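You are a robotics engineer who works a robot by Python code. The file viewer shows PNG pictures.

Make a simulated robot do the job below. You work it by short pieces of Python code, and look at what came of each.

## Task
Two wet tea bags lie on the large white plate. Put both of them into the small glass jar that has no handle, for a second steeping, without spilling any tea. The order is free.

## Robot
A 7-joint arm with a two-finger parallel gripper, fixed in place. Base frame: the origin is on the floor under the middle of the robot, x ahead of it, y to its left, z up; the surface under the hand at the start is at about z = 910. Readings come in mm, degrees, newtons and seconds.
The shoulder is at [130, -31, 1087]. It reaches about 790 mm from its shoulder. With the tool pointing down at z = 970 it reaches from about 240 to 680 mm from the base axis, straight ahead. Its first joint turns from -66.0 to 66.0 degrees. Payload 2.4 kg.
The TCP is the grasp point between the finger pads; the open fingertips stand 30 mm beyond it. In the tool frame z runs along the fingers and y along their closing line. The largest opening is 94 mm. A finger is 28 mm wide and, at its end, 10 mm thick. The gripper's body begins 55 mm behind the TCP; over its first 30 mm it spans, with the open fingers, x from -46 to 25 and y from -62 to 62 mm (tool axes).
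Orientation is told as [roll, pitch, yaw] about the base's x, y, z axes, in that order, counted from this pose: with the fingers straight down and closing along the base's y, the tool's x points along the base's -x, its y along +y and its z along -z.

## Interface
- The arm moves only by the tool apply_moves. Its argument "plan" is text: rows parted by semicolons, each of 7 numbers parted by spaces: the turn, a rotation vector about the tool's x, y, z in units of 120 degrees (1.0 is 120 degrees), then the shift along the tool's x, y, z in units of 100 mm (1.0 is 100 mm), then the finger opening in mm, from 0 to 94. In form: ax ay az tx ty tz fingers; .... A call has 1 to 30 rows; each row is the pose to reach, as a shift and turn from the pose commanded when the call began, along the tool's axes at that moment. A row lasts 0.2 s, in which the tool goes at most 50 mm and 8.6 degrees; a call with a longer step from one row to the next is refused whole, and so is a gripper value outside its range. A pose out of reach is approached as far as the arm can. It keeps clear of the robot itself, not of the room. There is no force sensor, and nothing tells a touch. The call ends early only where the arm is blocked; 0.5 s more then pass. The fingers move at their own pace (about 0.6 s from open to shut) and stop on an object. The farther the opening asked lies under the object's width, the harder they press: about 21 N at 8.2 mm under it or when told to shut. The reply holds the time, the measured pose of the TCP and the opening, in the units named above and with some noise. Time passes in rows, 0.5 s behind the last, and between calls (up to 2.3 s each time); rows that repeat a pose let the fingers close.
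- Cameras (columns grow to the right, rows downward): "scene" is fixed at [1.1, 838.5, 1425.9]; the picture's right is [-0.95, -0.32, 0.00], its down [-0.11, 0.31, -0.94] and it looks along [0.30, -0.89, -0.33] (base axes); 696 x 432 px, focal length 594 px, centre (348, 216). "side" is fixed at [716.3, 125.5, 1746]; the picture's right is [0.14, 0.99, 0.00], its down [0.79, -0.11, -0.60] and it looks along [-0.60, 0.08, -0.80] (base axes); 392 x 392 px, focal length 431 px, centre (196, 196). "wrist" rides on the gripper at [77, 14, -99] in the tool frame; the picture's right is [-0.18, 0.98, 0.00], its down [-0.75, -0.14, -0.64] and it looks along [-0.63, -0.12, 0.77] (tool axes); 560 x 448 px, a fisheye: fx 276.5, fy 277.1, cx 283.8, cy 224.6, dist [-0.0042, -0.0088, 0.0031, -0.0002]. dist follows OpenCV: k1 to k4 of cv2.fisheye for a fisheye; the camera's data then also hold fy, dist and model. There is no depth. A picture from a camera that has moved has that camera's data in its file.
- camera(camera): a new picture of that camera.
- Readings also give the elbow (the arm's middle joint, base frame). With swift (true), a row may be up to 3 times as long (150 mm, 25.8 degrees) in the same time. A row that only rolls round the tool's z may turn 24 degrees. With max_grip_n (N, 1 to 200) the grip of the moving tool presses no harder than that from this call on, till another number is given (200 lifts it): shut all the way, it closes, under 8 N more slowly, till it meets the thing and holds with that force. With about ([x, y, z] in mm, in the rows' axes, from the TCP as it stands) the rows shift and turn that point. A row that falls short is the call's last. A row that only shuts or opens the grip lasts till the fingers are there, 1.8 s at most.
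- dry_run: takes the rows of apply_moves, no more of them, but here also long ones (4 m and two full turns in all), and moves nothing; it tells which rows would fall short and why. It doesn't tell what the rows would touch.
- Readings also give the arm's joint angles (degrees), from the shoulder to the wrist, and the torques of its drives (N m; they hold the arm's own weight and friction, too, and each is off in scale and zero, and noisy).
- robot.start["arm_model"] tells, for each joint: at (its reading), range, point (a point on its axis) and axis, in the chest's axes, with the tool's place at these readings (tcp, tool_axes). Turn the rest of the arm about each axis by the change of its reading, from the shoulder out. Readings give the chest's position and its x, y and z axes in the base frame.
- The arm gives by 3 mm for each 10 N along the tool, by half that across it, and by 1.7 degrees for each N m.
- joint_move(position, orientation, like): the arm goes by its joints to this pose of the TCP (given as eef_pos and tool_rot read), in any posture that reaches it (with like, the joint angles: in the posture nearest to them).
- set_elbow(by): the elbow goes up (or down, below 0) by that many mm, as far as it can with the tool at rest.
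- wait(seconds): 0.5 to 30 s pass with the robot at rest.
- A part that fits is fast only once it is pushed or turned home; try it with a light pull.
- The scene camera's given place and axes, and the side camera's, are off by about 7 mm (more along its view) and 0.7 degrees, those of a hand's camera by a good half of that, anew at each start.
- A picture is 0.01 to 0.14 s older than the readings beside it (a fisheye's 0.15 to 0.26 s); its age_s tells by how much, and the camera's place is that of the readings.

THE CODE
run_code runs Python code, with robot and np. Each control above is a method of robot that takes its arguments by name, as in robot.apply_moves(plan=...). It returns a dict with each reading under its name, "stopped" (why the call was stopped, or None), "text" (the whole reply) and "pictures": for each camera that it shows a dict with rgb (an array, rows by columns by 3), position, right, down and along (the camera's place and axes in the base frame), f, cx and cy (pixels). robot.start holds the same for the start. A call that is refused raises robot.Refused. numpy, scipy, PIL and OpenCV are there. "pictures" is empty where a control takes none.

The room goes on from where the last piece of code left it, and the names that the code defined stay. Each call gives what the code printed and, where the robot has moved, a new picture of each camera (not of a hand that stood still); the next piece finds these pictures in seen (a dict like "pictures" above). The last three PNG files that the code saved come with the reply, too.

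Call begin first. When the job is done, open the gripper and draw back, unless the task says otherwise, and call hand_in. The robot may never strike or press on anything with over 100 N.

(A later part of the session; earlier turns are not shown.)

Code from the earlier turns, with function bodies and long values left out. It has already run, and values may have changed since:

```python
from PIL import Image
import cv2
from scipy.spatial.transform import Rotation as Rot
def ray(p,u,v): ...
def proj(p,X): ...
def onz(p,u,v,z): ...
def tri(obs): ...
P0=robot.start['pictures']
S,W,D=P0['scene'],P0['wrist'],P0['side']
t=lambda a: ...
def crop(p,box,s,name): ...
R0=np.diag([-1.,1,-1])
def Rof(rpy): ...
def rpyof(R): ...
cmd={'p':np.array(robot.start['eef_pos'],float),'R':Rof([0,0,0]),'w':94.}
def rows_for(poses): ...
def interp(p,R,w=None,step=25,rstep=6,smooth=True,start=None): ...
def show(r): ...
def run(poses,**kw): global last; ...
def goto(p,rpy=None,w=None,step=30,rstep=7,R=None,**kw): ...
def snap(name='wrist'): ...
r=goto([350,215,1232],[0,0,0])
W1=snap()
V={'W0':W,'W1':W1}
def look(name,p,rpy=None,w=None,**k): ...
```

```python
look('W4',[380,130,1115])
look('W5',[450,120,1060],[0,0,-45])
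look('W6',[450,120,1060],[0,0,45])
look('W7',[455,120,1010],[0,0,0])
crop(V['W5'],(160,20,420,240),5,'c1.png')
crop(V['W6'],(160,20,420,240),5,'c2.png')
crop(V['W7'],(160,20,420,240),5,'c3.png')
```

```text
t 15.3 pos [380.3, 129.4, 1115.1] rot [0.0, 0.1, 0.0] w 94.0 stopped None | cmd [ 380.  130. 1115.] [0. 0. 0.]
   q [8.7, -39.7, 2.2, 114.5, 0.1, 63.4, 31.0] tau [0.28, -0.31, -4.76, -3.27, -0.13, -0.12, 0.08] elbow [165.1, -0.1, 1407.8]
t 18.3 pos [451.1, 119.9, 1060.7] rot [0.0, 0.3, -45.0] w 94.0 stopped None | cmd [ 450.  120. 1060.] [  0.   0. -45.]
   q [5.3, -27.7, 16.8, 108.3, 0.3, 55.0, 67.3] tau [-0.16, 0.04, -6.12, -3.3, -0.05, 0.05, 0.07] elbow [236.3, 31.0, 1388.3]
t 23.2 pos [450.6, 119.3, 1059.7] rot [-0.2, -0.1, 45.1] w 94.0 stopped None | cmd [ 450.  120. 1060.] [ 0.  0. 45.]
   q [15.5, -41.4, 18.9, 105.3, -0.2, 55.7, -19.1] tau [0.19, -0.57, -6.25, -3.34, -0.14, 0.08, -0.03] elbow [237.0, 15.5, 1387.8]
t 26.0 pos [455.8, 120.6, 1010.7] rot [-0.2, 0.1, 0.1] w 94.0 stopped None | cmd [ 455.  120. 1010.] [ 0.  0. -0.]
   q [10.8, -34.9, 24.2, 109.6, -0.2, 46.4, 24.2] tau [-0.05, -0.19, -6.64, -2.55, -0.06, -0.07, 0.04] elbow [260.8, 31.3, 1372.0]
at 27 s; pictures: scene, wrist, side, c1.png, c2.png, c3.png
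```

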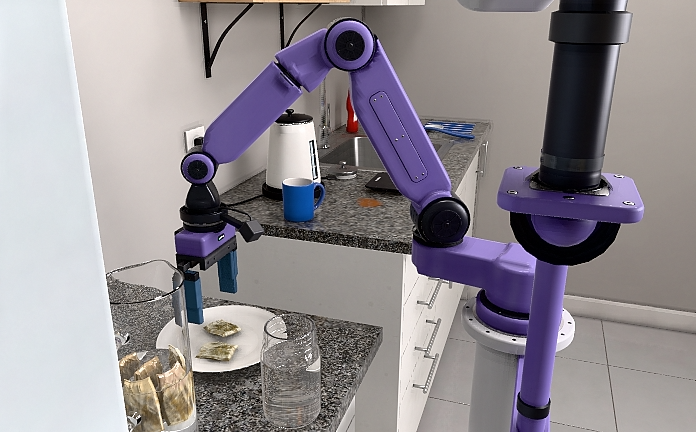

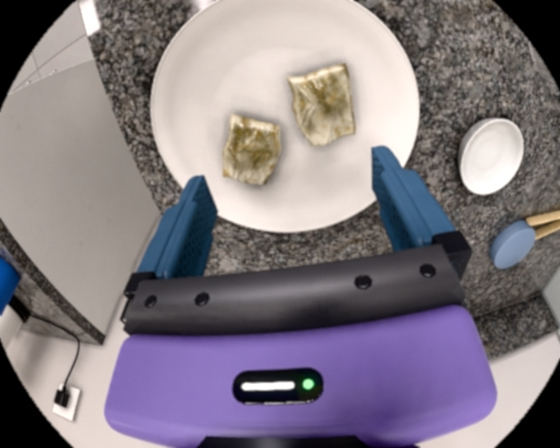

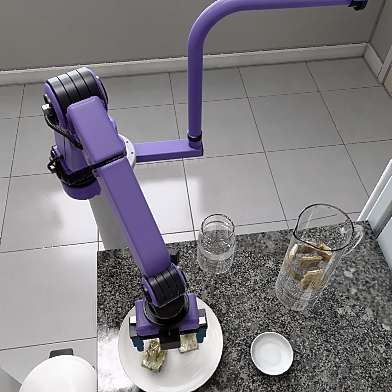

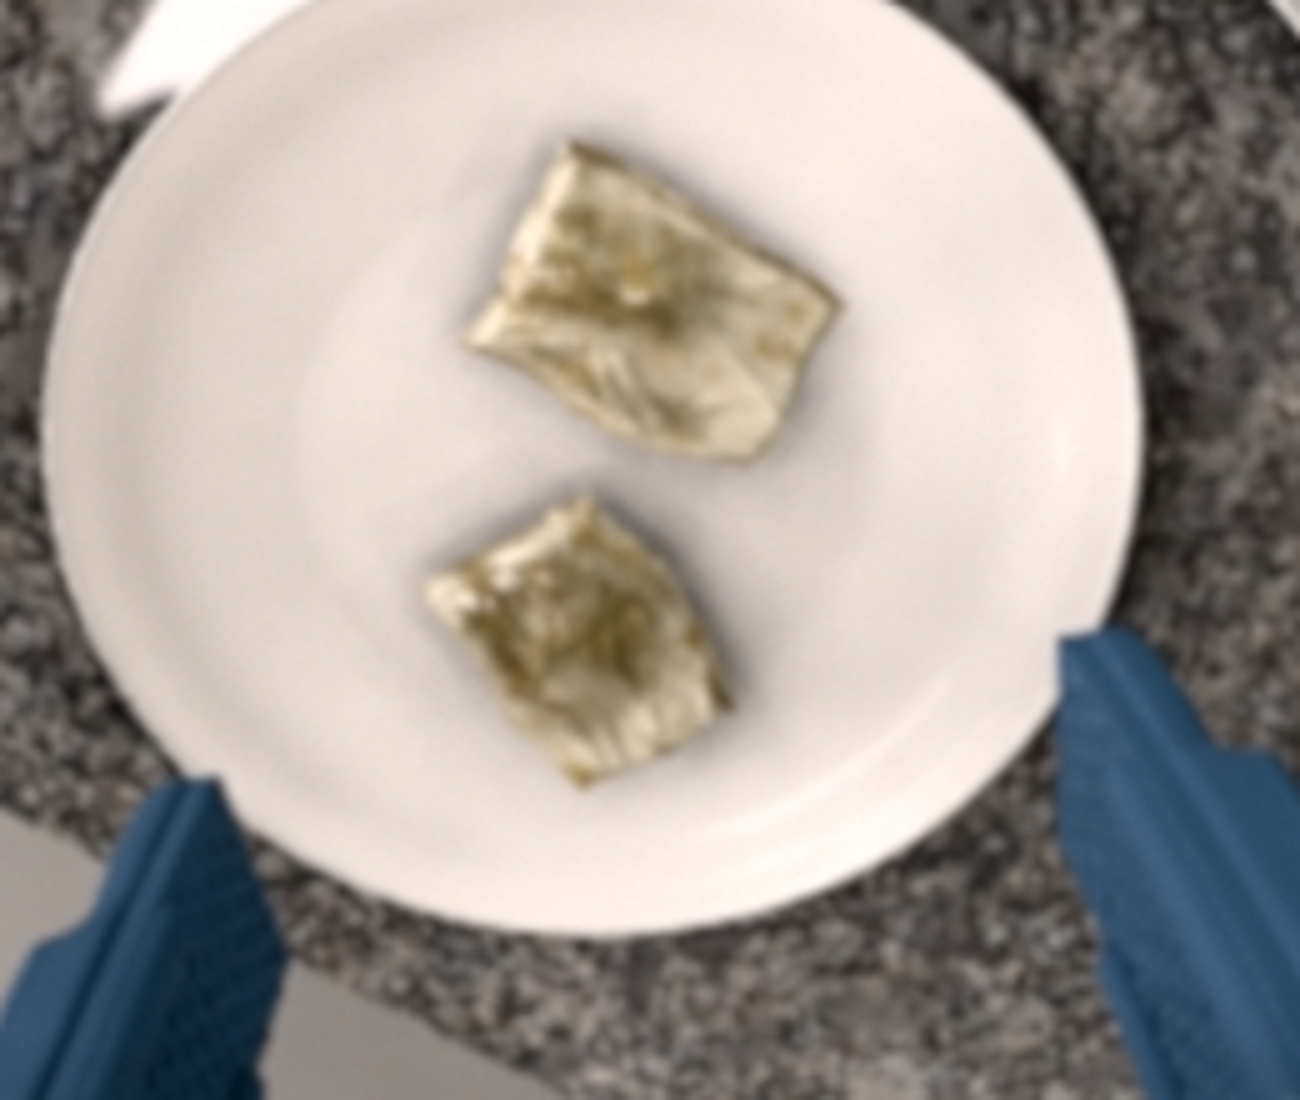

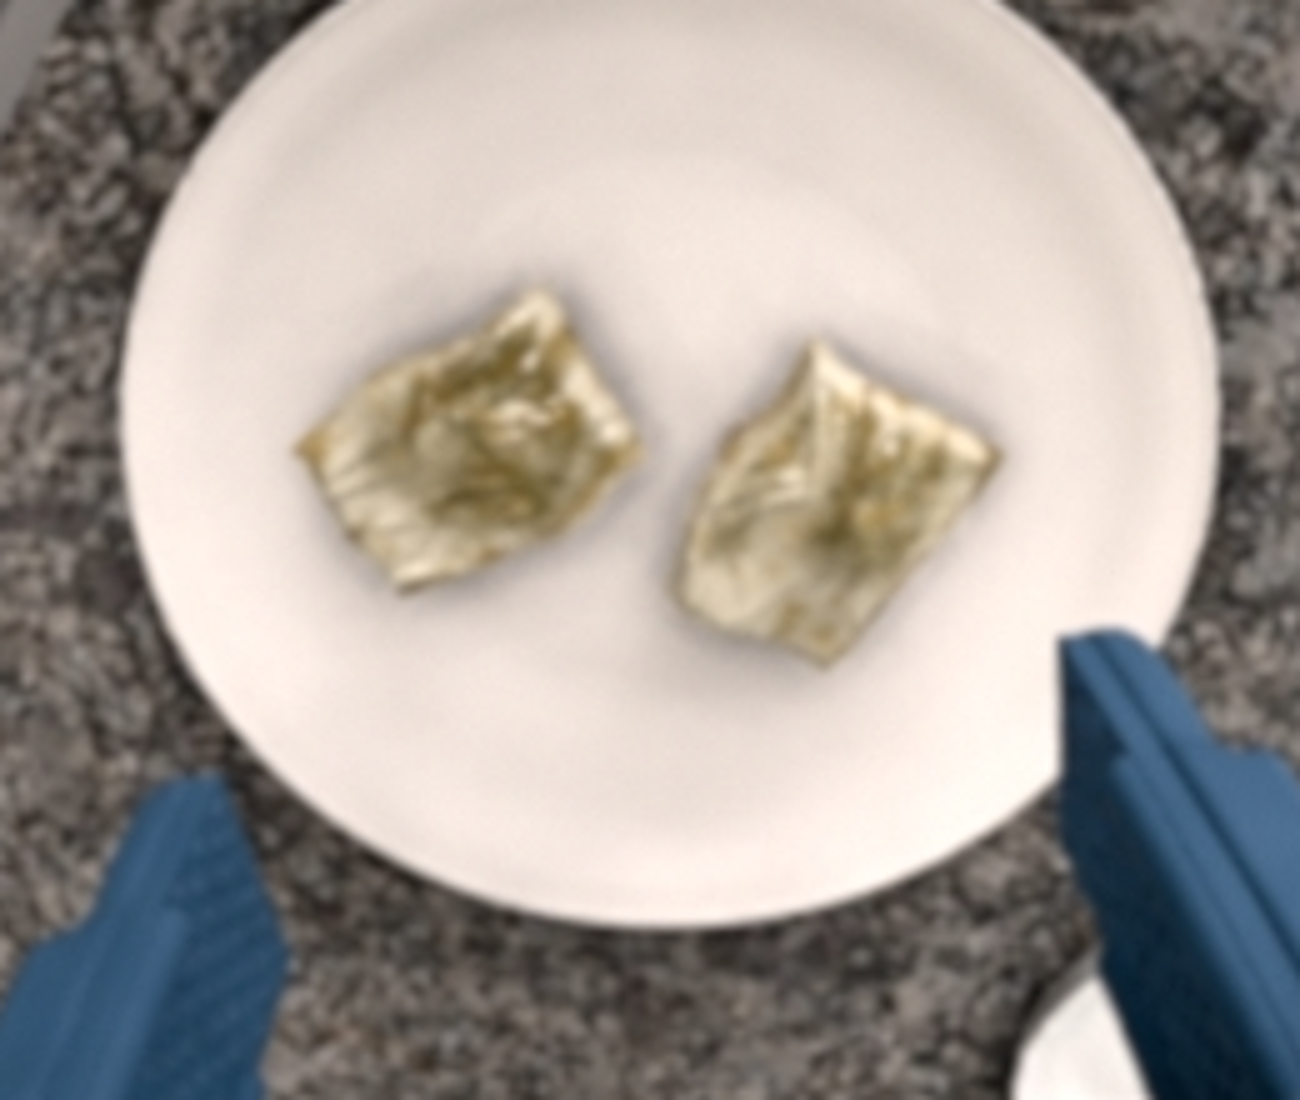

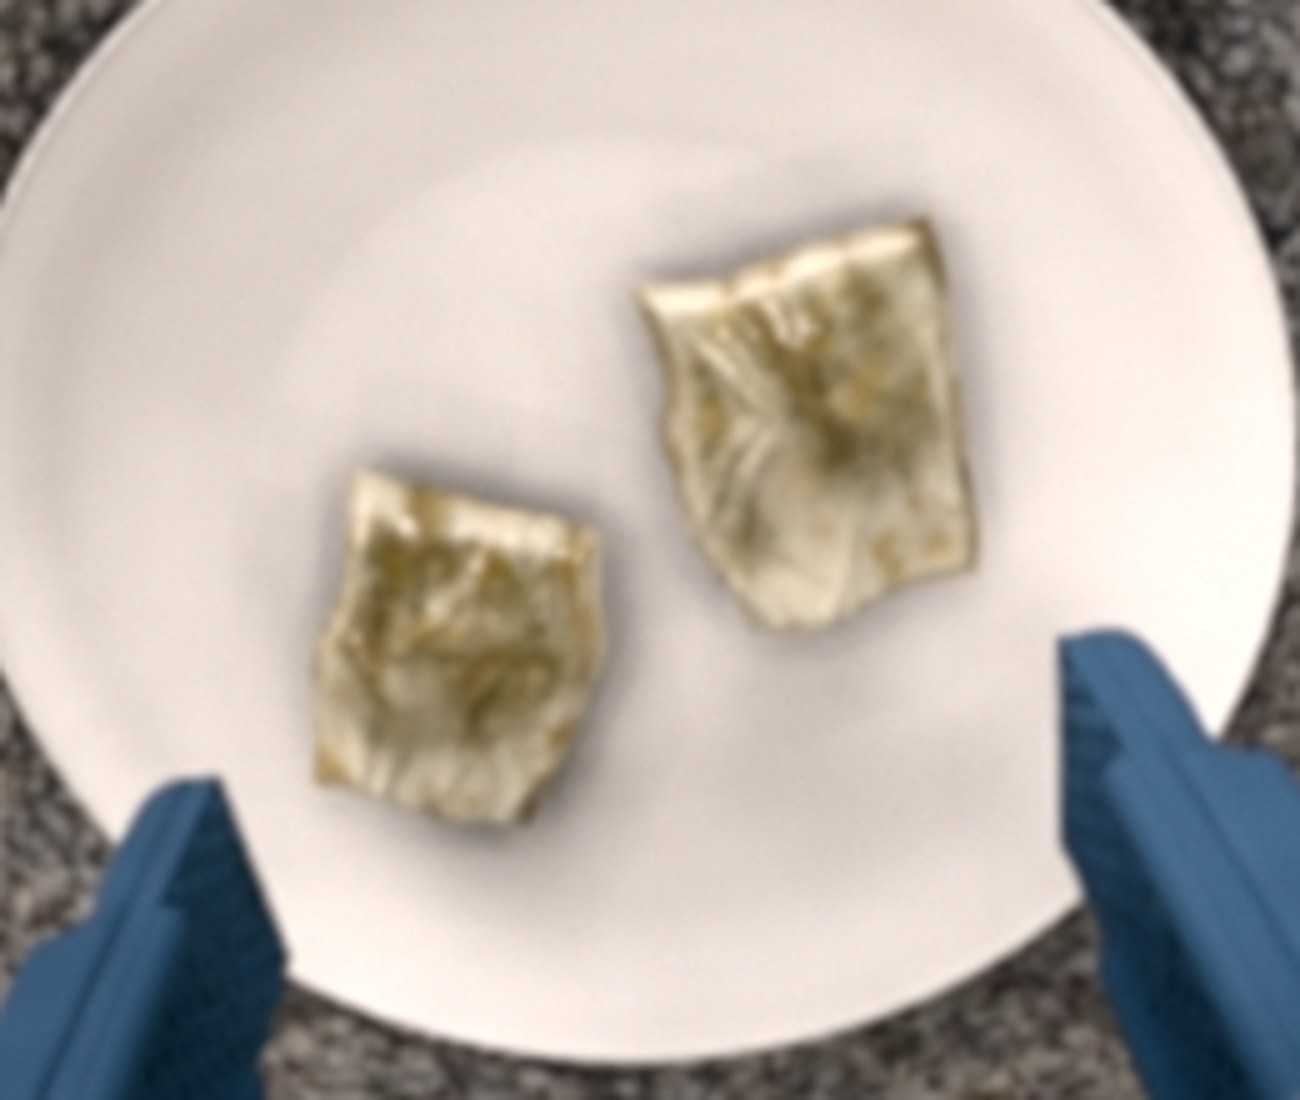

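```python
look('W8',[440,105,1040],[0,-30,0])
look('W9',[460,105,1070],[0,25,0])
look('W10',[460,105,1060],[25,0,0])
crop(V['W8'],(160,140,420,300),5,'c1.png')
crop(V['W9'],(160,0,420,200),5,'c2.png')
```

```text
t 28.3 pos [441.6, 105.5, 1039.3] rot [0.3, -29.8, 0.0] w 94.0 stopped None | cmd [ 440.  105. 1040.] [  0. -30.  -0.]
   q [8.0, -38.5, 5.9, 136.0, -51.2, 18.4, 76.8] tau [0.09, 0.15, -4.18, -3.06, -0.22, -0.09, 0.06] elbow [182.8, 8.1, 1408.2]
t 31.7 pos [460.1, 103.7, 1068.8] rot [0.0, 25.0, 0.0] w 94.0 stopped None | cmd [ 460.  105. 1070.] [-0. 25. -0.]
   q [11.0, -28.5, 33.2, 84.2, 7.4, 86.7, 15.6] tau [0.4, 0.02, -8.44, -3.33, 0.0, 0.53, 0.02] elbow [305.0, 25.4, 1347.4]
t 34.3 pos [458.6, 103.8, 1061.4] rot [24.9, -0.1, 0.1] w 94.0 stopped None | cmd [ 460.  105. 1060.] [25.  0.  0.]
   q [22.6, -34.8, 18.6, 110.3, 32.4, 50.1, -8.9] tau [0.56, -0.37, -6.71, -3.03, 0.33, 0.02, 0.01] elbow [240.2, -26.5, 1386.7]
at 35 s; pictures: scene, wrist, side, c1.png, c2.png
```

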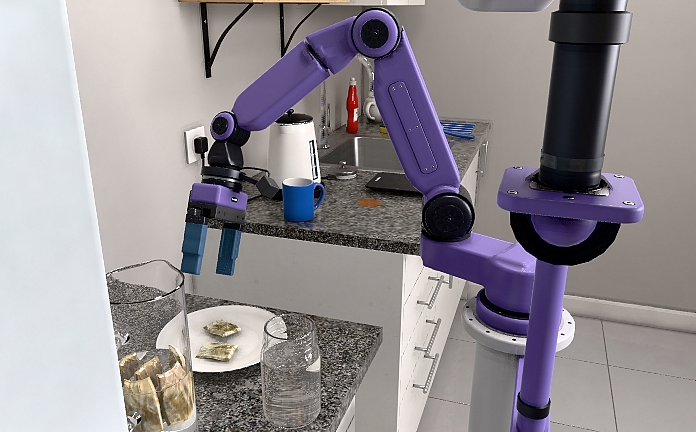

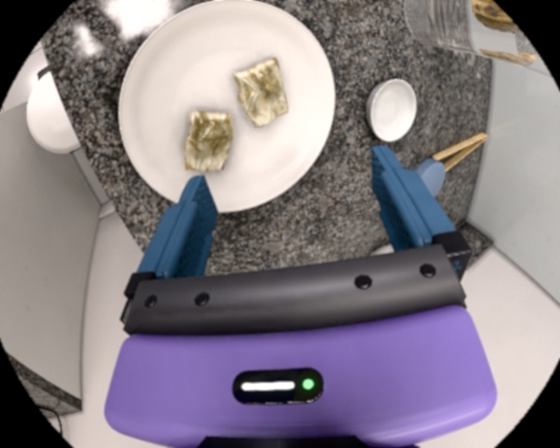

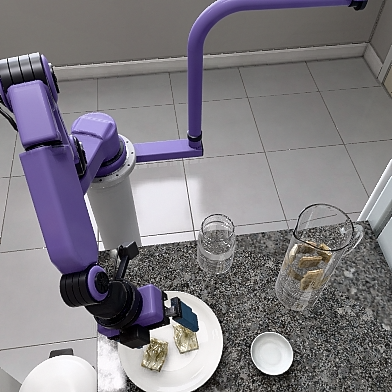

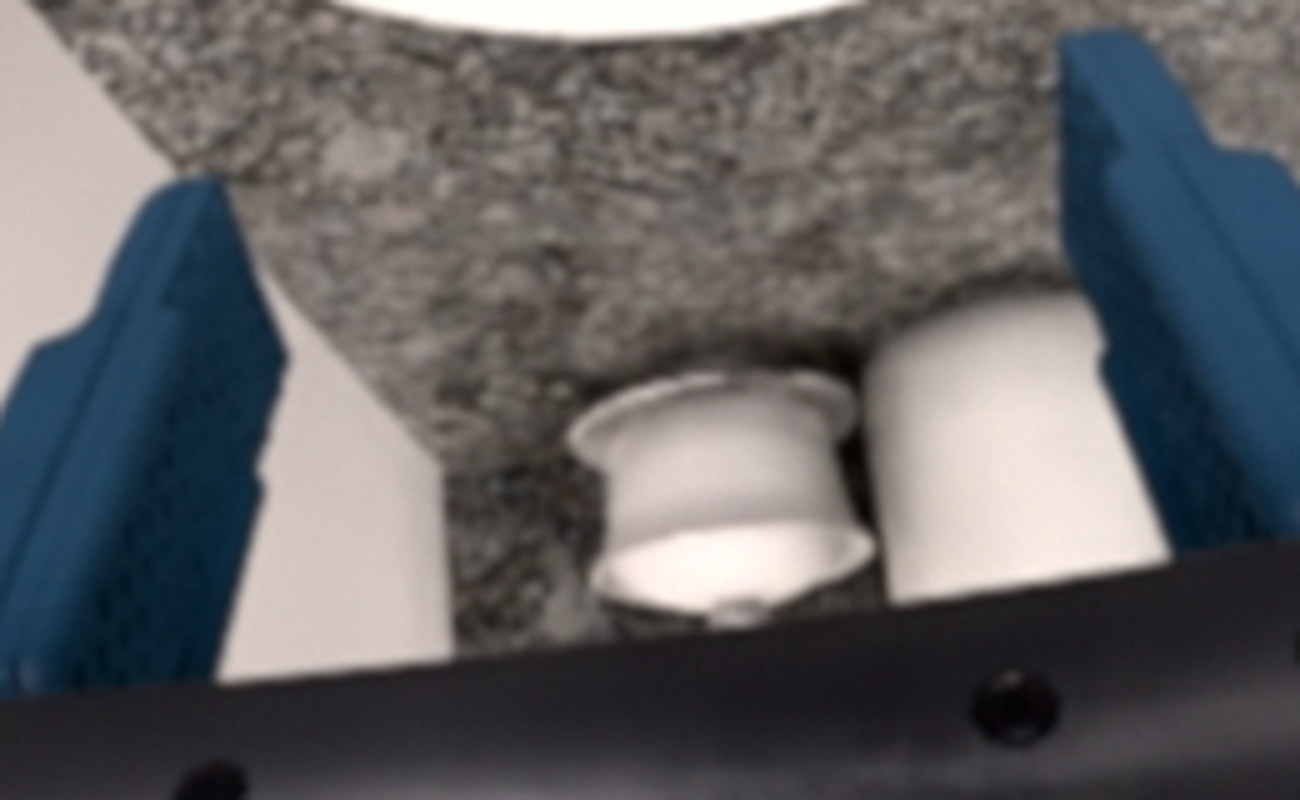

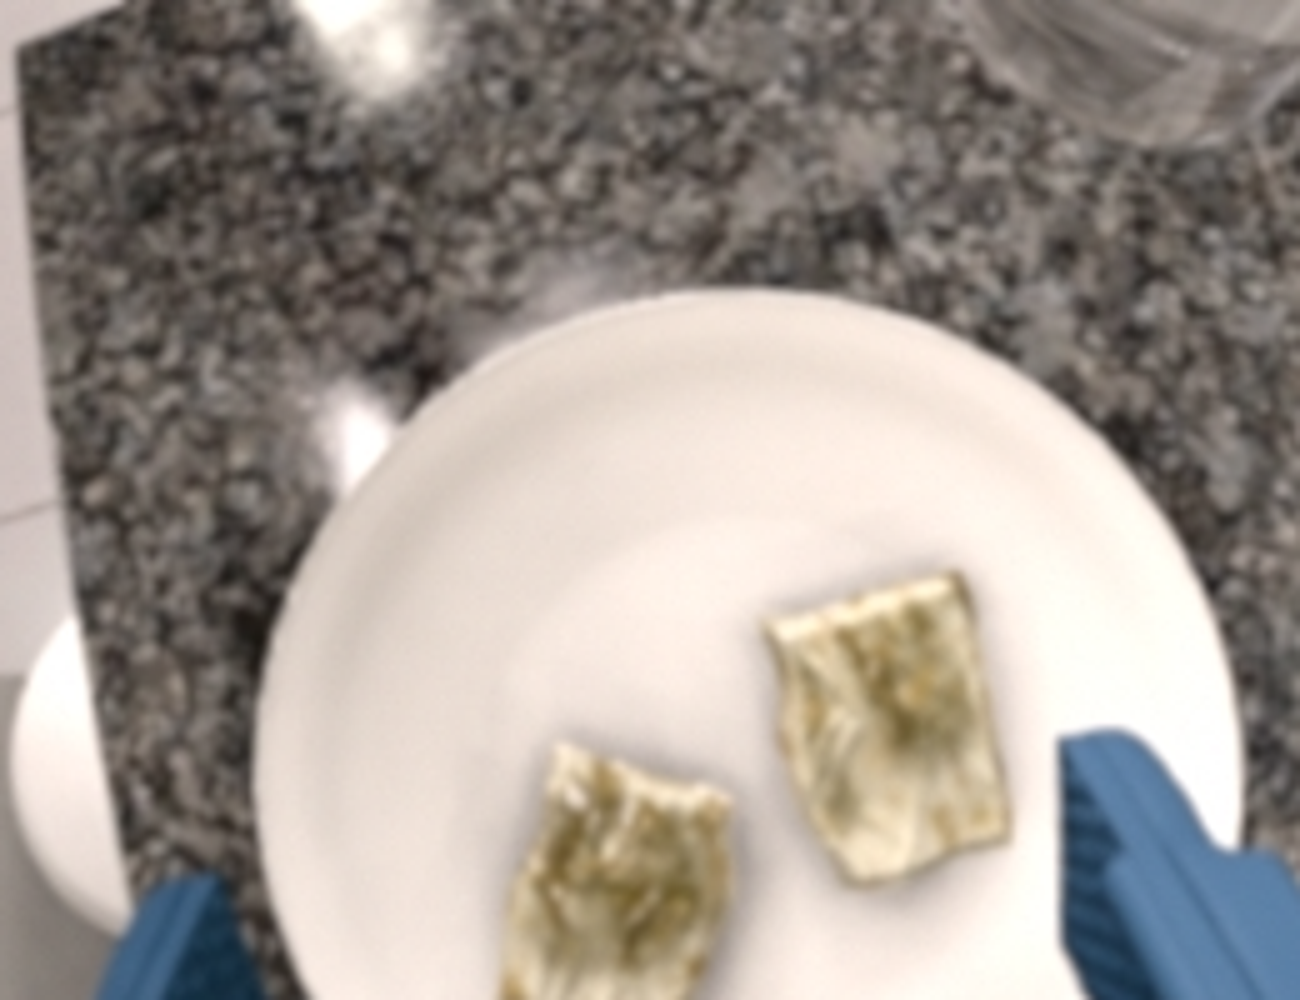

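```python
from scipy.optimize import least_squares
def ortho(p,x0,x1,y0,y1,z,res):
    xs=np.arange(x0,x1,res);ys=np.arange(y0,y1,res)
    X,Y=np.meshgrid(xs,ys,indexing='ij')
    uv=proj(p,np.c_[X.ravel(),Y.ravel(),np.full(X.size,z)]).astype(np.float32)
    mx=uv[:,0].reshape(X.shape);my=uv[:,1].reshape(X.shape)
    return cv2.remap(p['rgb'],mx,my,cv2.INTER_CUBIC),mx,my
names=[f'W{i}' for i in range(11)]
V['S']=S;V['D']=D
x0,x1,y0,y1=230,760,-40,520
O={}
for n in names+['S','D']:
    im,mx,my=ortho(V[n],x0,x1,y0,y1,910,1.0)
    g=cv2.cvtColor(im,cv2.COLOR_RGB2GRAY).astype(np.float32)
    g=cv2.GaussianBlur(g,(0,0),1.2)-cv2.GaussianBlur(g,(0,0),6)
    h,w=V[n]['rgb'].shape[:2]
    ok=(mx>3)&(mx<w-3)&(my>3)&(my<h-3)
    hsv=cv2.cvtColor(cv2.GaussianBlur(im,(0,0),2),cv2.COLOR_RGB2HSV)
    ok&=(hsv[...,2]<175)&(hsv[...,1]<70)&(hsv[...,2]>25)
    if n[0]=='W': ok&=my<(280-(mx-150)*0.1)
    O[n]=(g,ok,im)
tracks=[]
hw=14;sr=16
for i in range(hw+sr,x1-x0-hw-sr,18):
  for j in range(hw+sr,y1-y0-hw-sr,18):
    av=[n for n in names if O[n][1][i-hw:i+hw+1,j-hw:j+hw+1].all()]
    if len(av)<2: continue
    X=np.array([x0+i,y0+j,910.])
    ref=min(av,key=lambda n:np.linalg.norm(V[n]['position']-X)**2/(V[n]['position'][2]-910))
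    T=O[ref][0][i-hw:i+hw+1,j-hw:j+hw+1]
    tr={ref:proj(V[ref],X)[0]}
    for n in av+['S','D']:
        if n==ref or not O[n][1][i-hw:i+hw+1,j-hw:j+hw+1].mean()>0.9: continue
        m=cv2.matchTemplate(O[n][0][i-hw-sr:i+hw+sr+1,j-hw-sr:j+hw+sr+1],T,cv2.TM_CCOEFF_NORMED)
        a,b=np.unravel_index(m.argmax(),m.shape)
        if m[a,b]<(0.7 if n[0]=='W' else 0.6) or a in(0,2*sr) or b in (0,2*sr): continue
        da=0.5*(m[a-1,b]-m[a+1,b])/(m[a-1,b]-2*m[a,b]+m[a+1,b]);db=0.5*(m[a,b-1]-m[a,b+1])/(m[a,b-1]-2*m[a,b]+m[a,b+1])
        tr[n]=proj(V[n],X+[a+da-sr,b+db-sr,0])[0]
    if len(tr)>=2: tracks.append((X,tr))
print(len(tracks),{n:sum(n in t for _,t in tracks) for n in names+['S','D']})
Image.fromarray(np.vstack([np.hstack([O[n][2] for n in ['W0','W4','W9']]),np.hstack([O[n][2] for n in ['W8','S','D']])])).save('c1.png')
```

```text
465 {'W0': 269, 'W1': 341, 'W2': 205, 'W3': 136, 'W4': 206, 'W5': 157, 'W6': 148, 'W7': 77, 'W8': 189, 'W9': 142, 'W10': 164, 'S': 15, 'D': 168}
at 35 s; pictures: c1.png
```

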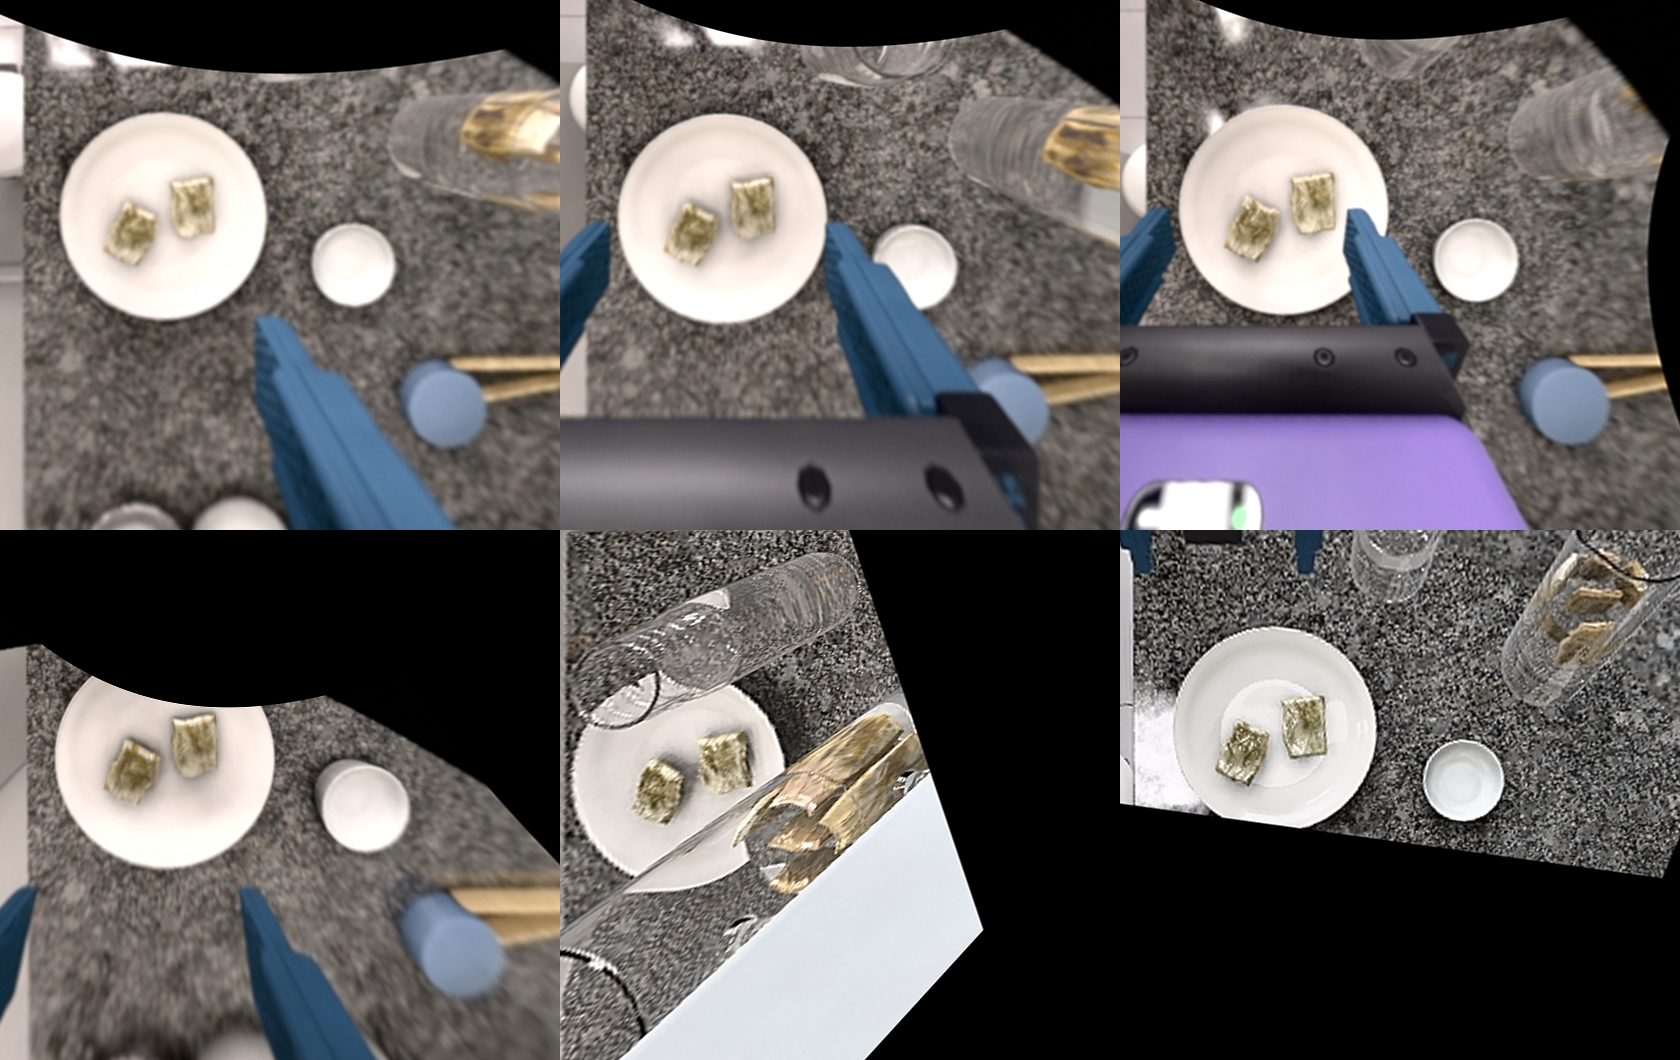

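```python
from scipy.sparse import lil_matrix
def adj(p,d):
    C=np.c_[p['right'],p['down'],p['along']]
    q=dict(p); q['position']=p['position']+C@d[:3]
    C2=C@Rot.from_rotvec(d[3:],degrees=True).as_matrix()
    q['right'],q['down'],q['along']=C2.T; return q
alln=names+['S','D']
obs={n:([k for k,(X,t) in enumerate(tracks) if n in t],np.array([t[n] for X,t in tracks if n in t])) for n in alln}
NP=7+6*len(alln)
def cams(x):
    return {n:adj(adj(V[n],x[:6]) if n[0]=='W' else V[n],x[7+6*i:13+6*i]) for i,n in enumerate(alln)}
def pts(x,Cs):
    acc=np.zeros((len(tracks),2));wt=np.zeros(len(tracks));per={}
    for n in alln:
        idx,uv=obs[n];p=Cs[n]
        d=dirs[n]@np.array([p['right'],p['down'],p['along']])
        X=p['position']+d*((x[6]-p['position'][2])/d[:,2])[:,None]
        w=1/(np.linalg.norm(X-p['position'],axis=1)/p['f']/np.sqrt(abs(d[:,2])))**2*keep[n]
        per[n]=(X[:,:2],w);np.add.at(acc,idx,X[:,:2]*w[:,None]);np.add.at(wt,idx,w)
    return acc/np.maximum(wt,1e-9)[:,None],per
dirs={n:np.array([np.array([V[n]['right'],V[n]['down'],V[n]['along']])@ray(V[n],*uv)[1] for uv in obs[n][1]]) for n in alln}
keep={n:np.ones(len(obs[n][0])) for n in alln}
def res(x,raw=False):
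    Cs=cams(x);M,per=pts(x,Cs);r=[];rr={}
    for n in alln:
        X,w=per[n];e=(X-M[obs[n][0]])*np.sqrt(w)[:,None];rr[n]=e;r.append(e.ravel()/0.5)
    if raw: return rr
    r.append(x[:6]/np.array([4,4,4,.4,.4,.4]))
    for i,n in enumerate(alln):
        r.append(x[7+6*i:13+6*i]/(np.array([.7,.7,.7,.12,.12,.12]) if n[0]=='W' else np.array([7,7,12,.7,.7,.7])))
    return np.concatenate(r)
x=np.zeros(NP);x[6]=910
for it in range(4):
    s=least_squares(res,x,loss='soft_l1',f_scale=2,x_scale='jac');x=s.x
    rr=res(x,True)
    for n in alln: keep[n]*=np.linalg.norm(rr[n],axis=1)<[5,2.5,1.2,1.2][it]
    print(it,x[:7].round(2))
cov=np.linalg.inv(s.jac.T@s.jac);print('sd',np.sqrt(np.diag(cov))[:7].round(2))
for i,n in enumerate(alln): print(n,x[7+6*i:13+6*i].round(2),int(keep[n].sum()),np.sqrt((rr[n]**2).sum()/max(1,keep[n].sum())).round(2))
C=cams(x);HE=x[:6].copy();ZT=x[6];xba=x.copy()
```

```text
0 [-2.4400e+00  1.6300e+00 -7.7100e+00 -4.6000e-01  3.0000e-02 -3.0000e-02
  9.1139e+02]
1 [-2.4400e+00  1.6200e+00 -7.7100e+00 -4.7000e-01  3.0000e-02 -3.0000e-02
  9.1137e+02]
2 [-2.50e+00  1.37e+00 -7.73e+00 -4.80e-01  6.00e-02 -7.00e-02  9.11e+02]
3 [-2.5000e+00  1.3700e+00 -7.7300e+00 -4.8000e-01  6.0000e-02 -7.0000e-02
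  9.1099e+02]
sd [0.69 0.78 0.93 0.06 0.09 0.1  1.03]
W0 [-0.1  -0.76 -0.39  0.04  0.08  0.05] 269 0.15
W1 [ 0.89  0.1  -0.37 -0.07  0.06  0.01] 338 0.13
W2 [-0.46 -0.29  0.39 -0.01 -0.03 -0.04] 199 0.15
W3 [0.6  0.26 0.1  0.03 0.   0.04] 132 0.12
W4 [-0.33  0.29  0.81  0.04  0.06 -0.07] 206 0.12
W5 [ 0.29 -0.11 -0.03 -0.06 -0.12  0.03] 157 0.12
W6 [ 0.27  0.02  0.31 -0.04 -0.04 -0.03] 148 0.15
W7 [-0.05  0.62 -0.62 -0.01  0.01 -0.  ] 77 0.09
W8 [-1.01 -0.01  0.16 -0.04  0.01  0.01] 189 0.15
W9 [ 0.03  0.28 -0.05  0.04 -0.05 -0.03] 142 0.08
W10 [-0.24 -0.4  -0.46  0.03  0.02  0.01] 164 0.11
S [ 3.73  0.91 -1.16 -0.4   0.36 -0.29] 14 0.13
D [ 1.21 -3.42 -0.98 -0.38  0.3  -0.37] 168 0.13
at 35 s; pictures: none, as the robot has not moved
```

```python
np.set_printoptions(suppress=True,precision=2)
def cp(u,v,ox,oy,s): return (ox+(u+.5)/s-.5,oy+(v+.5)/s-.5)
c5=lambda n,u,v:(C[n],*cp(u,v,160,20,5))
cD=lambda u,v:(C['D'],*cp(u,v,110,200,7))
cS=lambda u,v:(C['S'],*cp(u,v,140,290,7))
c9=lambda u,v:(C['W9'],*cp(u,v,160,0,5))
cor={
'B1':[c5('W5',465,343),c5('W6',815,338),c5('W7',637,288),c9(765,622),cD(438,877),cS(690,388)],
'B2':[c5('W5',572,142),c5('W6',1003,455),c5('W7',928,215),c9(960,570),cD(586,840),cS(622,498)],
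'B3':[c5('W5',845,302),c5('W6',828,668),c5('W7',976,570),c9(1010,842),cD(622,1043),cS(387,470)],
'B4':[c5('W5',752,462),c5('W6',678,600),c5('W7',760,628),c9(852,884),cD(495,1078)],
'A1':[c5('W5',422,590),c5('W6',540,287),c5('W7',357,468),c9(557,742),cD(285,960),cS(712,272)],
'A2':[c5('W5',590,495),c5('W6',643,450),c5('W7',598,530),c9(733,797),cD(410,998),cS(580,330)],
'A3':[c5('W5',733,708),c5('W6',403,597),c5('W7',527,824),cD(348,1203),cS(443,265)],
'A4':[c5('W5',583,788),c5('W6',294,450),c5('W7',316,782),cD(218,1158),cS(572,205)]}
K={}
for k,o in cor.items():
    K[k],e=tri(o);print(k,K[k],e)
for b in 'AB':
    q=[K[b+str(i)] for i in range(1,5)];print(b,np.mean(q,0),[round(np.linalg.norm(q[i]-q[(i+1)%4]),1) for i in range(4)])
# finger tips in tool frame
p=C['W7'];
for (u,v),y in [((218,778),-47),((288,960),-47),((1060,637),47),((1063,845),47)]:
    o,d=ray(*c5('W7',u,v)); Rt=Rof([-.2,.1,.1]); o=Rt.T@(o-np.array([455.6,120.5,1010.5]));d=Rt.T@d
    print('tip on y',o+d*(y-o[1])/d[1],'on z',o+d*(30-o[2])/d[2])
def fitcirc(obs,x0):
    def f(c):
        return [np.hypot(*(onz(p,u,v,c[2])[:2]-c[:2]))-c[3] for p,u,v in obs]
    s=least_squares(f,x0);return s.x,np.round(s.fun,1)
cj=lambda n,u,v:(C[n],*cp(u,v,180,0,5))
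jar=[cj('W3',*a) for a in [(437,640),(470,510),(680,415),(800,455),(880,600),(640,832),(500,775),(860,710)]]+[cj('W2',*a) for a in [(497,450),(560,572),(680,614),(872,430),(830,320)]]+[cD(*a) for a in [(645,205),(755,102),(865,200),(690,122),(825,125)]]+[cS(*a) for a in [(877,265),(930,325),(1020,345),(1205,245),(910,205)]]
print('jar rim',fitcirc(jar,[280,230,1045,33]))
pl=[c5('W5',*a) for a in [(44,420),(600,937),(1143,420),(200,70),(1000,85),(300,857)]]+[c5('W6',*a) for a in [(121,410),(660,930),(1220,400),(1100,85),(250,80)]]+[cD(*a) for a in [(57,1020),(440,636),(791,1010)]]+[cS(*a) for a in [(112,395),(680,104),(480,576)]]
print('plate rim',fitcirc(pl,[445,120,935,100]))
fl=[cD(*a) for a in [(228,1000),(435,803),(290,855),(440,1198),(570,1140)]]+[c5('W7',*a) for a in [(640,135),(400,215),(280,365),(780,160)]]+[c5('W6',*a) for a in [(680,155),(520,200),(880,245)]]+[cS(*a) for a in [(828,350),(760,445),(770,275)]]+[c9(700,520),c9(520,640)]
print('plate floor',fitcirc(fl,[445,120,918,55]))
```

```text
B1 [409.  128.3 922.7] [0.3, 1.1, 0.5, 0.4, 0.7, 0.7]
B2 [404.  169.5 921.6] [0.9, 0.1, 0.5, 0.4, 0.9, 0.2]
B3 [460.  172.3 918.3] [0.1, 0.4, 0.1, 0.3, 0.7, 0.3]
B4 [464.8 138.1 919.6] [0.2, 1.2, 0.5, 0.6, 0.9]
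A1 [427.2  84.  924.4] [0.5, 0.4, 1.0, 0.8, 0.7, 0.4]
A2 [443.  116.6 924.5] [0.5, 1.1, 0.2, 0.2, 0.5, 0.6]
A3 [492.8  95.1 920.7] [0.4, 0.4, 0.4, 0.7, 0.3]
A4 [477.4  62.6 921.9] [0.6, 0.3, 0.2, 0.2, 0.6]
A [460.1   89.58 922.88] [np.float64(36.2), np.float64(54.4), np.float64(36.0), np.float64(54.6)]
B [434.45 152.05 920.55] [np.float64(41.5), np.float64(56.2), np.float64(34.6), np.float64(56.7)]
tip on y [ 13.26 -47.    27.47] on z [ 11.98 -48.12  30.  ]
tip on y [-13.04 -47.    26.82] on z [-15.27 -48.42  30.  ]
tip on y [16.04 47.   23.42] on z [12.77 48.76 30.  ]
tip on y [-10.09  47.    22.89] on z [-15.08  48.91  30.  ]
jar rim (array([ 272.67,  234.53, 1041.44,   30.82]), array([ 0.4,  1.4,  1.2,  1.2, -0.4, -0.3,  0.3, -0.7, -0. , -0.1, -0.7,
       -0.3,  0.5, -0.1,  0.1, -0.2, -1.1,  0.1, -0. , -0.2,  0.1, -2.6,
        1.6]))
plate rim (array([440.63, 121.36, 931.63,  99.93]), array([ 0.1,  0. , -0.2, -0.3, -0.5, -0.1, -0.3,  0. , -0.5,  1.1,  0.7,
       -1.4, -0.4, -0.6,  1. ,  0.8,  0.6]))
plate floor (array([440.35, 121.32, 918.41,  54.56]), array([-0.6, -0.3,  1. , -0.8,  0.9, -0.3, -0.8,  0.5,  0.5,  0.5, -0.3,
       -1.3,  0.2,  0.2, -0.2, -0.1,  0.9]))
at 35 s; pictures: none, as the robot has not moved
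```

```python
def sweep(views,box,zs,res=0.5,win=4):
    sc=[]
    for z in zs:
        G=[];M=[]
        for p in views:
            im,mx,my=ortho(p,*box,z,res);f=im.astype(np.float32)
            g=(f[...,0]-f[...,2])*1.5-f[...,1]*0.5
            g=cv2.GaussianBlur(g,(0,0),1.2)-cv2.GaussianBlur(g,(0,0),7)
            g/=np.sqrt(cv2.GaussianBlur(g*g,(0,0),win*2)+1);G.append(g)
        G=np.array(G);sc.append(cv2.GaussianBlur(G.var(0),(0,0),win*1.5))
    sc=np.array(sc);return zs[sc.argmin(0)],sc.min(0)
box=(395,505,50,185)
H,sc=sweep([C[n] for n in ['W4','W5','W6','W7','W8','W9','W10']],box,np.arange(910,942,0.5))
print('     '+' '.join(f'{y:3d}' for y in range(55,185,5)))
for xx in range(400,500,4):
    print(xx,' ',' '.join((f'{H[(xx-395)*2,(y-50)*2]-900:3.0f}' if sc[(xx-395)*2,(y-50)*2]<0.3 else '  .') for y in range(55,185,5)))
im=ortho(C['W9'],*box,923,0.125)[0].copy()
for xx in range(400,505,10): cv2.line(im,(0,(xx-395)*8),(im.shape[1],(xx-395)*8),(0,0,255),1);cv2.putText(im,str(xx),(0,(xx-395)*8),0,0.5,(0,0,255))
for y in range(60,185,10): cv2.line(im,((y-50)*8,0),((y-50)*8,im.shape[0]),(0,0,255),1);cv2.putText(im,str(y),((y-50)*8,12),0,0.5,(0,0,255))
Image.fromarray(im).save('c1.png')
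crop(V['W8'],(160,0,400,140),6,'c2.png')
wl=[cS(*a) for a in [(858,470),(900,535),(1030,358),(940,380)]]
for z in (990,995,1000,1005): print(z,[round(np.hypot(*(onz(*o,z)[:2]-[272.7,234.5])),1) for o in wl])
```

```text
55  60  65  70  75  80  85  90  95 100 105 110 115 120 125 130 135 140 145 150 155 160 165 170 175 180
400    32  27  18  31  18  20  21  21  18  40  42  34  32  27  26  21  22  22  24  24  20  22  22  22  28  28
404    32  12  18  19  16  16  19  24  19  32  41  17  32  26  22  21  20  20  22  23  22  22  22  22  22  22
408    26  12  41  14  16  14  14  36  42  42  41  17  20  22  22  22  24  24  24  24  24  25  24  22  22  18
412    40  41  42  42  12  14  14  39  42  35  41  41  24  22  22  23  25  28  28  28  27  26  24  22  22  18
416    18  27  40  42  12  23  28  28  28  36  40  42  20  20  22  23  26  29  29  30  28  27  24  22  21  18
420    20  27  32  42  14  24  24  22  24  27  33  39  42  20  22  22  27  29  30  30  29  28  24  22  20  18
424    16  20  30  38  18  24  22  20  20  24  28  32  32  20  20  21  27  28  30  30  29  28  26  22  20  20
428    11  16  36  36  24  24  24  20  20  20  22  26  27  20  18  21  27  28  30  30  29  28  26  23  20  18
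432    26  31  35  22  24  24  24  22  22  20  20  23  23  20  18  22  26  28  28  29  28  28  26  22  20  18
436    20  30  34  23  24  25   .   .  24  24  22  21  20  20  20  22  26  27  27  28  28  26  24  21  20  18
440    14  42  24  22  24  26   .   .   .  27  26  26  23  22  21  22  26  26  26  26  26  25  24  21  20  18
444    42  38  21  21  23  28  29  28  30  28  28  28  25  24  22  22  25  26  25  25  24  24  24  21  20  18
448    26  26  21  22  24  28  28  28  30  29  29  28  27  24  22  22  24  24  24  24  24  23  22  21  20  16
452    26  21  20  22  25  28  28  29  30  29  29  28  27  24  22  22  23  24  24  24  24  22  22  20  20  16
456    18  20  21  22  26  28  28  30  30  30  29  28  26  24  21  21  22  23  24  24  22  22  21  20  19  16
460    18  20  22  23  26  28  28  29  30  29  28  27  26  24  20  20  20  22  22  22  21  20  20  18  18  16
464    18  20  21  24  26  28  28  28  28  28  26  26  26  23  18  20  20  20  23  23  20  20  19  18  18  14
468    22  20  21  23  26  27  27  27  27  26  25  24  24  21  15  18  20  22  23  23  22  19  18  17  15  11
472    20  21  21  22  24  26  26  26  26  24  24  23  22  22  11  15  18  22  22  22  19  14  16  14  12  10
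476    20  21  22  22  24  24  25  26  25  24  23  22  20  17  16  11  14  20  18  20  18  10  12  11  10  10
480    20  21  22  22  22  23  24  24  23  22  22  22  17  16  16  10  14  18  14  17  20   .  10  10  10  10
484    16  20  21  20  22  22  23  23  22  22  22  21  15  13  16  12  14   .   .  18  20   .  34  20  10   .
488    13  20  20  20  21  22  22  22  22  22  22  17  11  12  14  14  18   .   .   .  34  39  32  16  14   .
492    10  16  16  16  20  22  22  22  22  22  20  15  15  15  13  13  17   .   .  29  30  30  30  23  14  10
496    12  14  12  14  18  21  22  22  21  20  17  12  16  20  27  10  15   .  19  20  16  29  30  18  14  10
990 [np.float64(39.0), np.float64(29.8), np.float64(49.6), np.float64(48.3)]
995 [np.float64(36.6), np.float64(32.5), np.float64(41.5), np.float64(41.0)]
1000 [np.float64(35.9), np.float64(36.7), np.float64(33.3), np.float64(34.2)]
1005 [np.float64(36.8), np.float64(41.7), np.float64(25.2), np.float64(28.1)]
at 35 s; pictures: c1.png, c2.png
```

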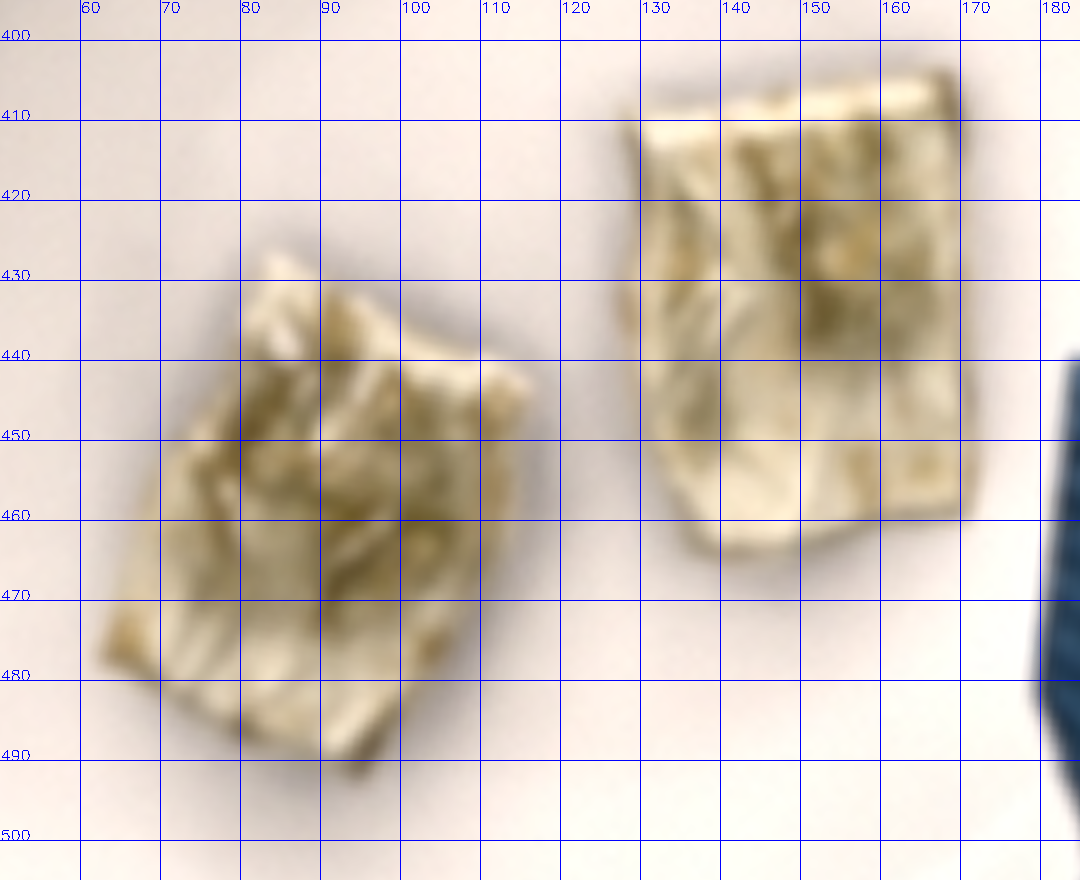

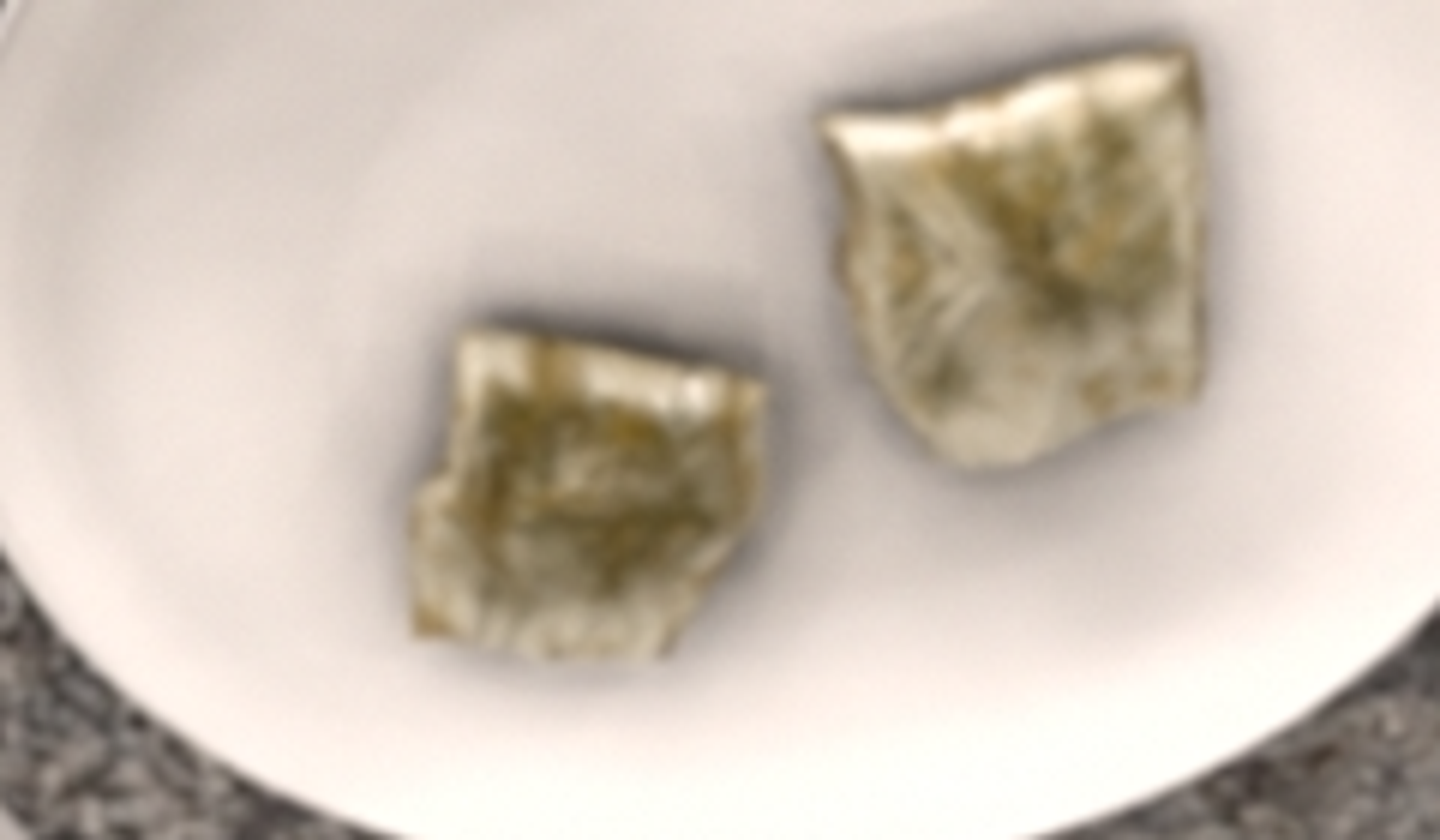

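```python
CORN=np.array([-14,0,30.])
def tcp_for(pt,R,loc=CORN): return np.array(pt,float)-R@loc
Rg=Rof([0,45,3]); pg=tcp_for([449,152,917.5],Rg)
print(pg)
def dry(poses):
    try: print(robot.dry_run(plan=rows_for(poses))['text'])
    except Exception as e: print('ERR',e)
up=pg+[0,0,60]
dry([(up,Rg,50),(pg,Rg,50)])
for yaw in (70,90,110,130):
    Rj=Rof([0,-45,yaw]); pj=tcp_for([272.7,234.5,1066],Rj)
    print(yaw,pj,'wrist',pj-Rj[:,2]*198,'cam',pj+Rj@[82,12,-105])
    dry([(up,Rg,50),(np.array([450,130,1100]),Rof([0,0,3]),50),(np.array([440,110,1110]),Rof([0,0,yaw]),50),(np.array([420,130,1130]),Rj,50),(pj+[0,0,50],Rj,50),(pj,Rj,50)])
```

```text
[460.3  152.59 948.61]
every row is in reach
70 [ 262.06  205.26 1077.31] wrist [ 214.17   73.7  1217.32] cam [ 205.56   85.11 1093.58]
every row is in reach
90 [ 272.7   203.39 1077.31] wrist [ 272.7    63.38 1217.32] cam [ 260.7    71.16 1093.58]
every row is in reach
110 [ 283.34  205.26 1077.31] wrist [ 331.23   73.7  1217.32] cam [ 317.29   76.9  1093.58]
every row is in reach
130 [ 292.7   210.67 1077.31] wrist [ 382.69  103.41 1217.32] cam [ 368.5   101.66 1093.58]
every row is in reach
at 35 s; pictures: scene, wrist, side
```

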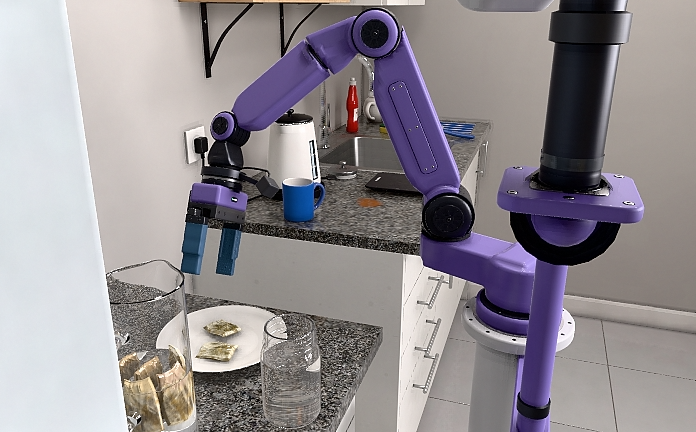

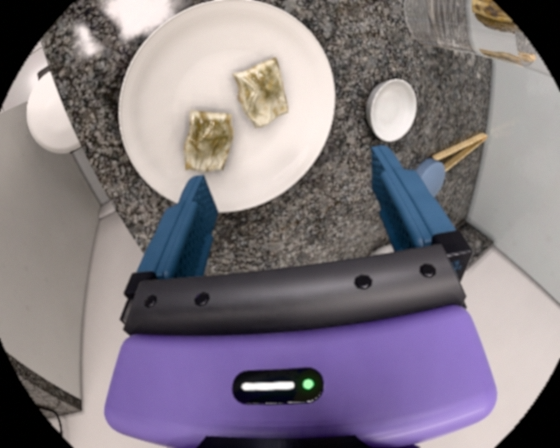

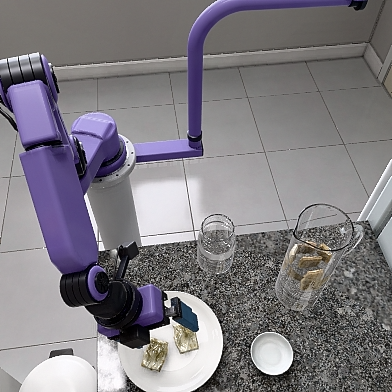

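```python
def wsnap(n=None):
    p=adj(snap(),HE); p['tcp']=cmd['p'].copy(); p['R']=cmd['R'].copy()
    if n: C[n]=p
    return p
goto([440,110,1100],[0,0,0],w=50)
goto([420,110,1120],[0,0,115],rstep=8)
Rj=Rof([0,-45,115]); JAR=np.array([272.7,234.5,1041.4])
goto([380,130,1130],R=Rj)
pj=tcp_for([272.7,234.5,1095],Rj)
goto(pj,R=Rj); robot.wait(seconds=0.6)
p=wsnap('J1')
def overlay(p,box,s,name,lines=()):
    im=np.array(Image.fromarray(p['rgb']).crop(box).resize(((box[2]-box[0])*s,(box[3]-box[1])*s),Image.BICUBIC))
    for L,col in lines:
        uv=(proj(p,np.array(L))-box[:2]+.5)*s-.5
        if len(L)>12:
            for a in uv: cv2.circle(im,(int(a[0]),int(a[1])),1,col,-1)
        else: cv2.polylines(im,[np.round(uv).astype(np.int32)],False,col,1)
    Image.fromarray(im).save(name)
def circ(c,r): a=np.linspace(0,2*np.pi,40);return np.c_[c[0]+r*np.cos(a),c[1]+r*np.sin(a),np.full(40,c[2])]
def fing(tcp,R,w):
    return [([tcp+R@[a,sg*(w/2+b),c] for a,b,c in [(14,0,10),(14,0,30),(-14,0,30),(-14,0,10),(-14,0,30),(-14,10,30),(14,10,30),(14,0,30)]],(255,0,0)) for sg in(-1,1)]
overlay(p,(160,40,420,260),5,'c1.png',[(circ(JAR,30.8),(0,255,0))]+fing(cmd['p'],cmd['R'],50))
```

```text
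t 36.5 pos [440.6, 110.8, 1100.2] rot [0.1, 0.0, 0.0] w 49.7 stopped None | cmd [ 440.  110. 1100.] [ 0.  0. -0.]
   q [10.3, -33.7, 12.0, 105.5, 0.1, 62.6, 23.2] tau [0.67, -0.21, -5.84, -3.51, 0.03, 0.02, -0.02] elbow [208.9, 7.7, 1398.0]
t 41.2 pos [420.5, 108.8, 1119.0] rot [0.0, 0.1, 114.9] w 49.7 stopped None | cmd [ 420.  110. 1120.] [  0.   0. 115.]
   q [20.1, -48.0, 10.0, 104.0, -0.1, 66.0, -86.9] tau [0.37, -0.31, -5.39, -3.41, -0.07, -0.08, 0.04] elbow [192.0, -10.9, 1402.8]
t 43.7 pos [378.7, 129.8, 1129.6] rot [-0.1, -45.1, 114.9] w 49.7 stopped None | cmd [ 380.  130. 1130.] [  0. -45. 115.]
   q [32.5, -45.4, 13.9, 109.9, 46.1, 74.3, -122.4] tau [-0.04, -0.39, -5.62, -3.34, 0.5, 0.39, 0.07] elbow [206.7, -51.8, 1393.8]
t 45.5 pos [285.3, 206.5, 1106.6] rot [-0.2, -45.1, 114.9] w 49.7 stopped None | cmd [ 285.8  206.3 1106.3] [  0. -45. 115.]
   q [28.1, -60.2, 4.9, 127.5, 56.7, 57.1, -119.4] tau [0.36, -0.24, -4.49, -3.09, 0.45, 0.43, 0.04] elbow [161.0, -36.0, 1407.6]
at 46 s; pictures: scene, wrist, side, c1.png
```

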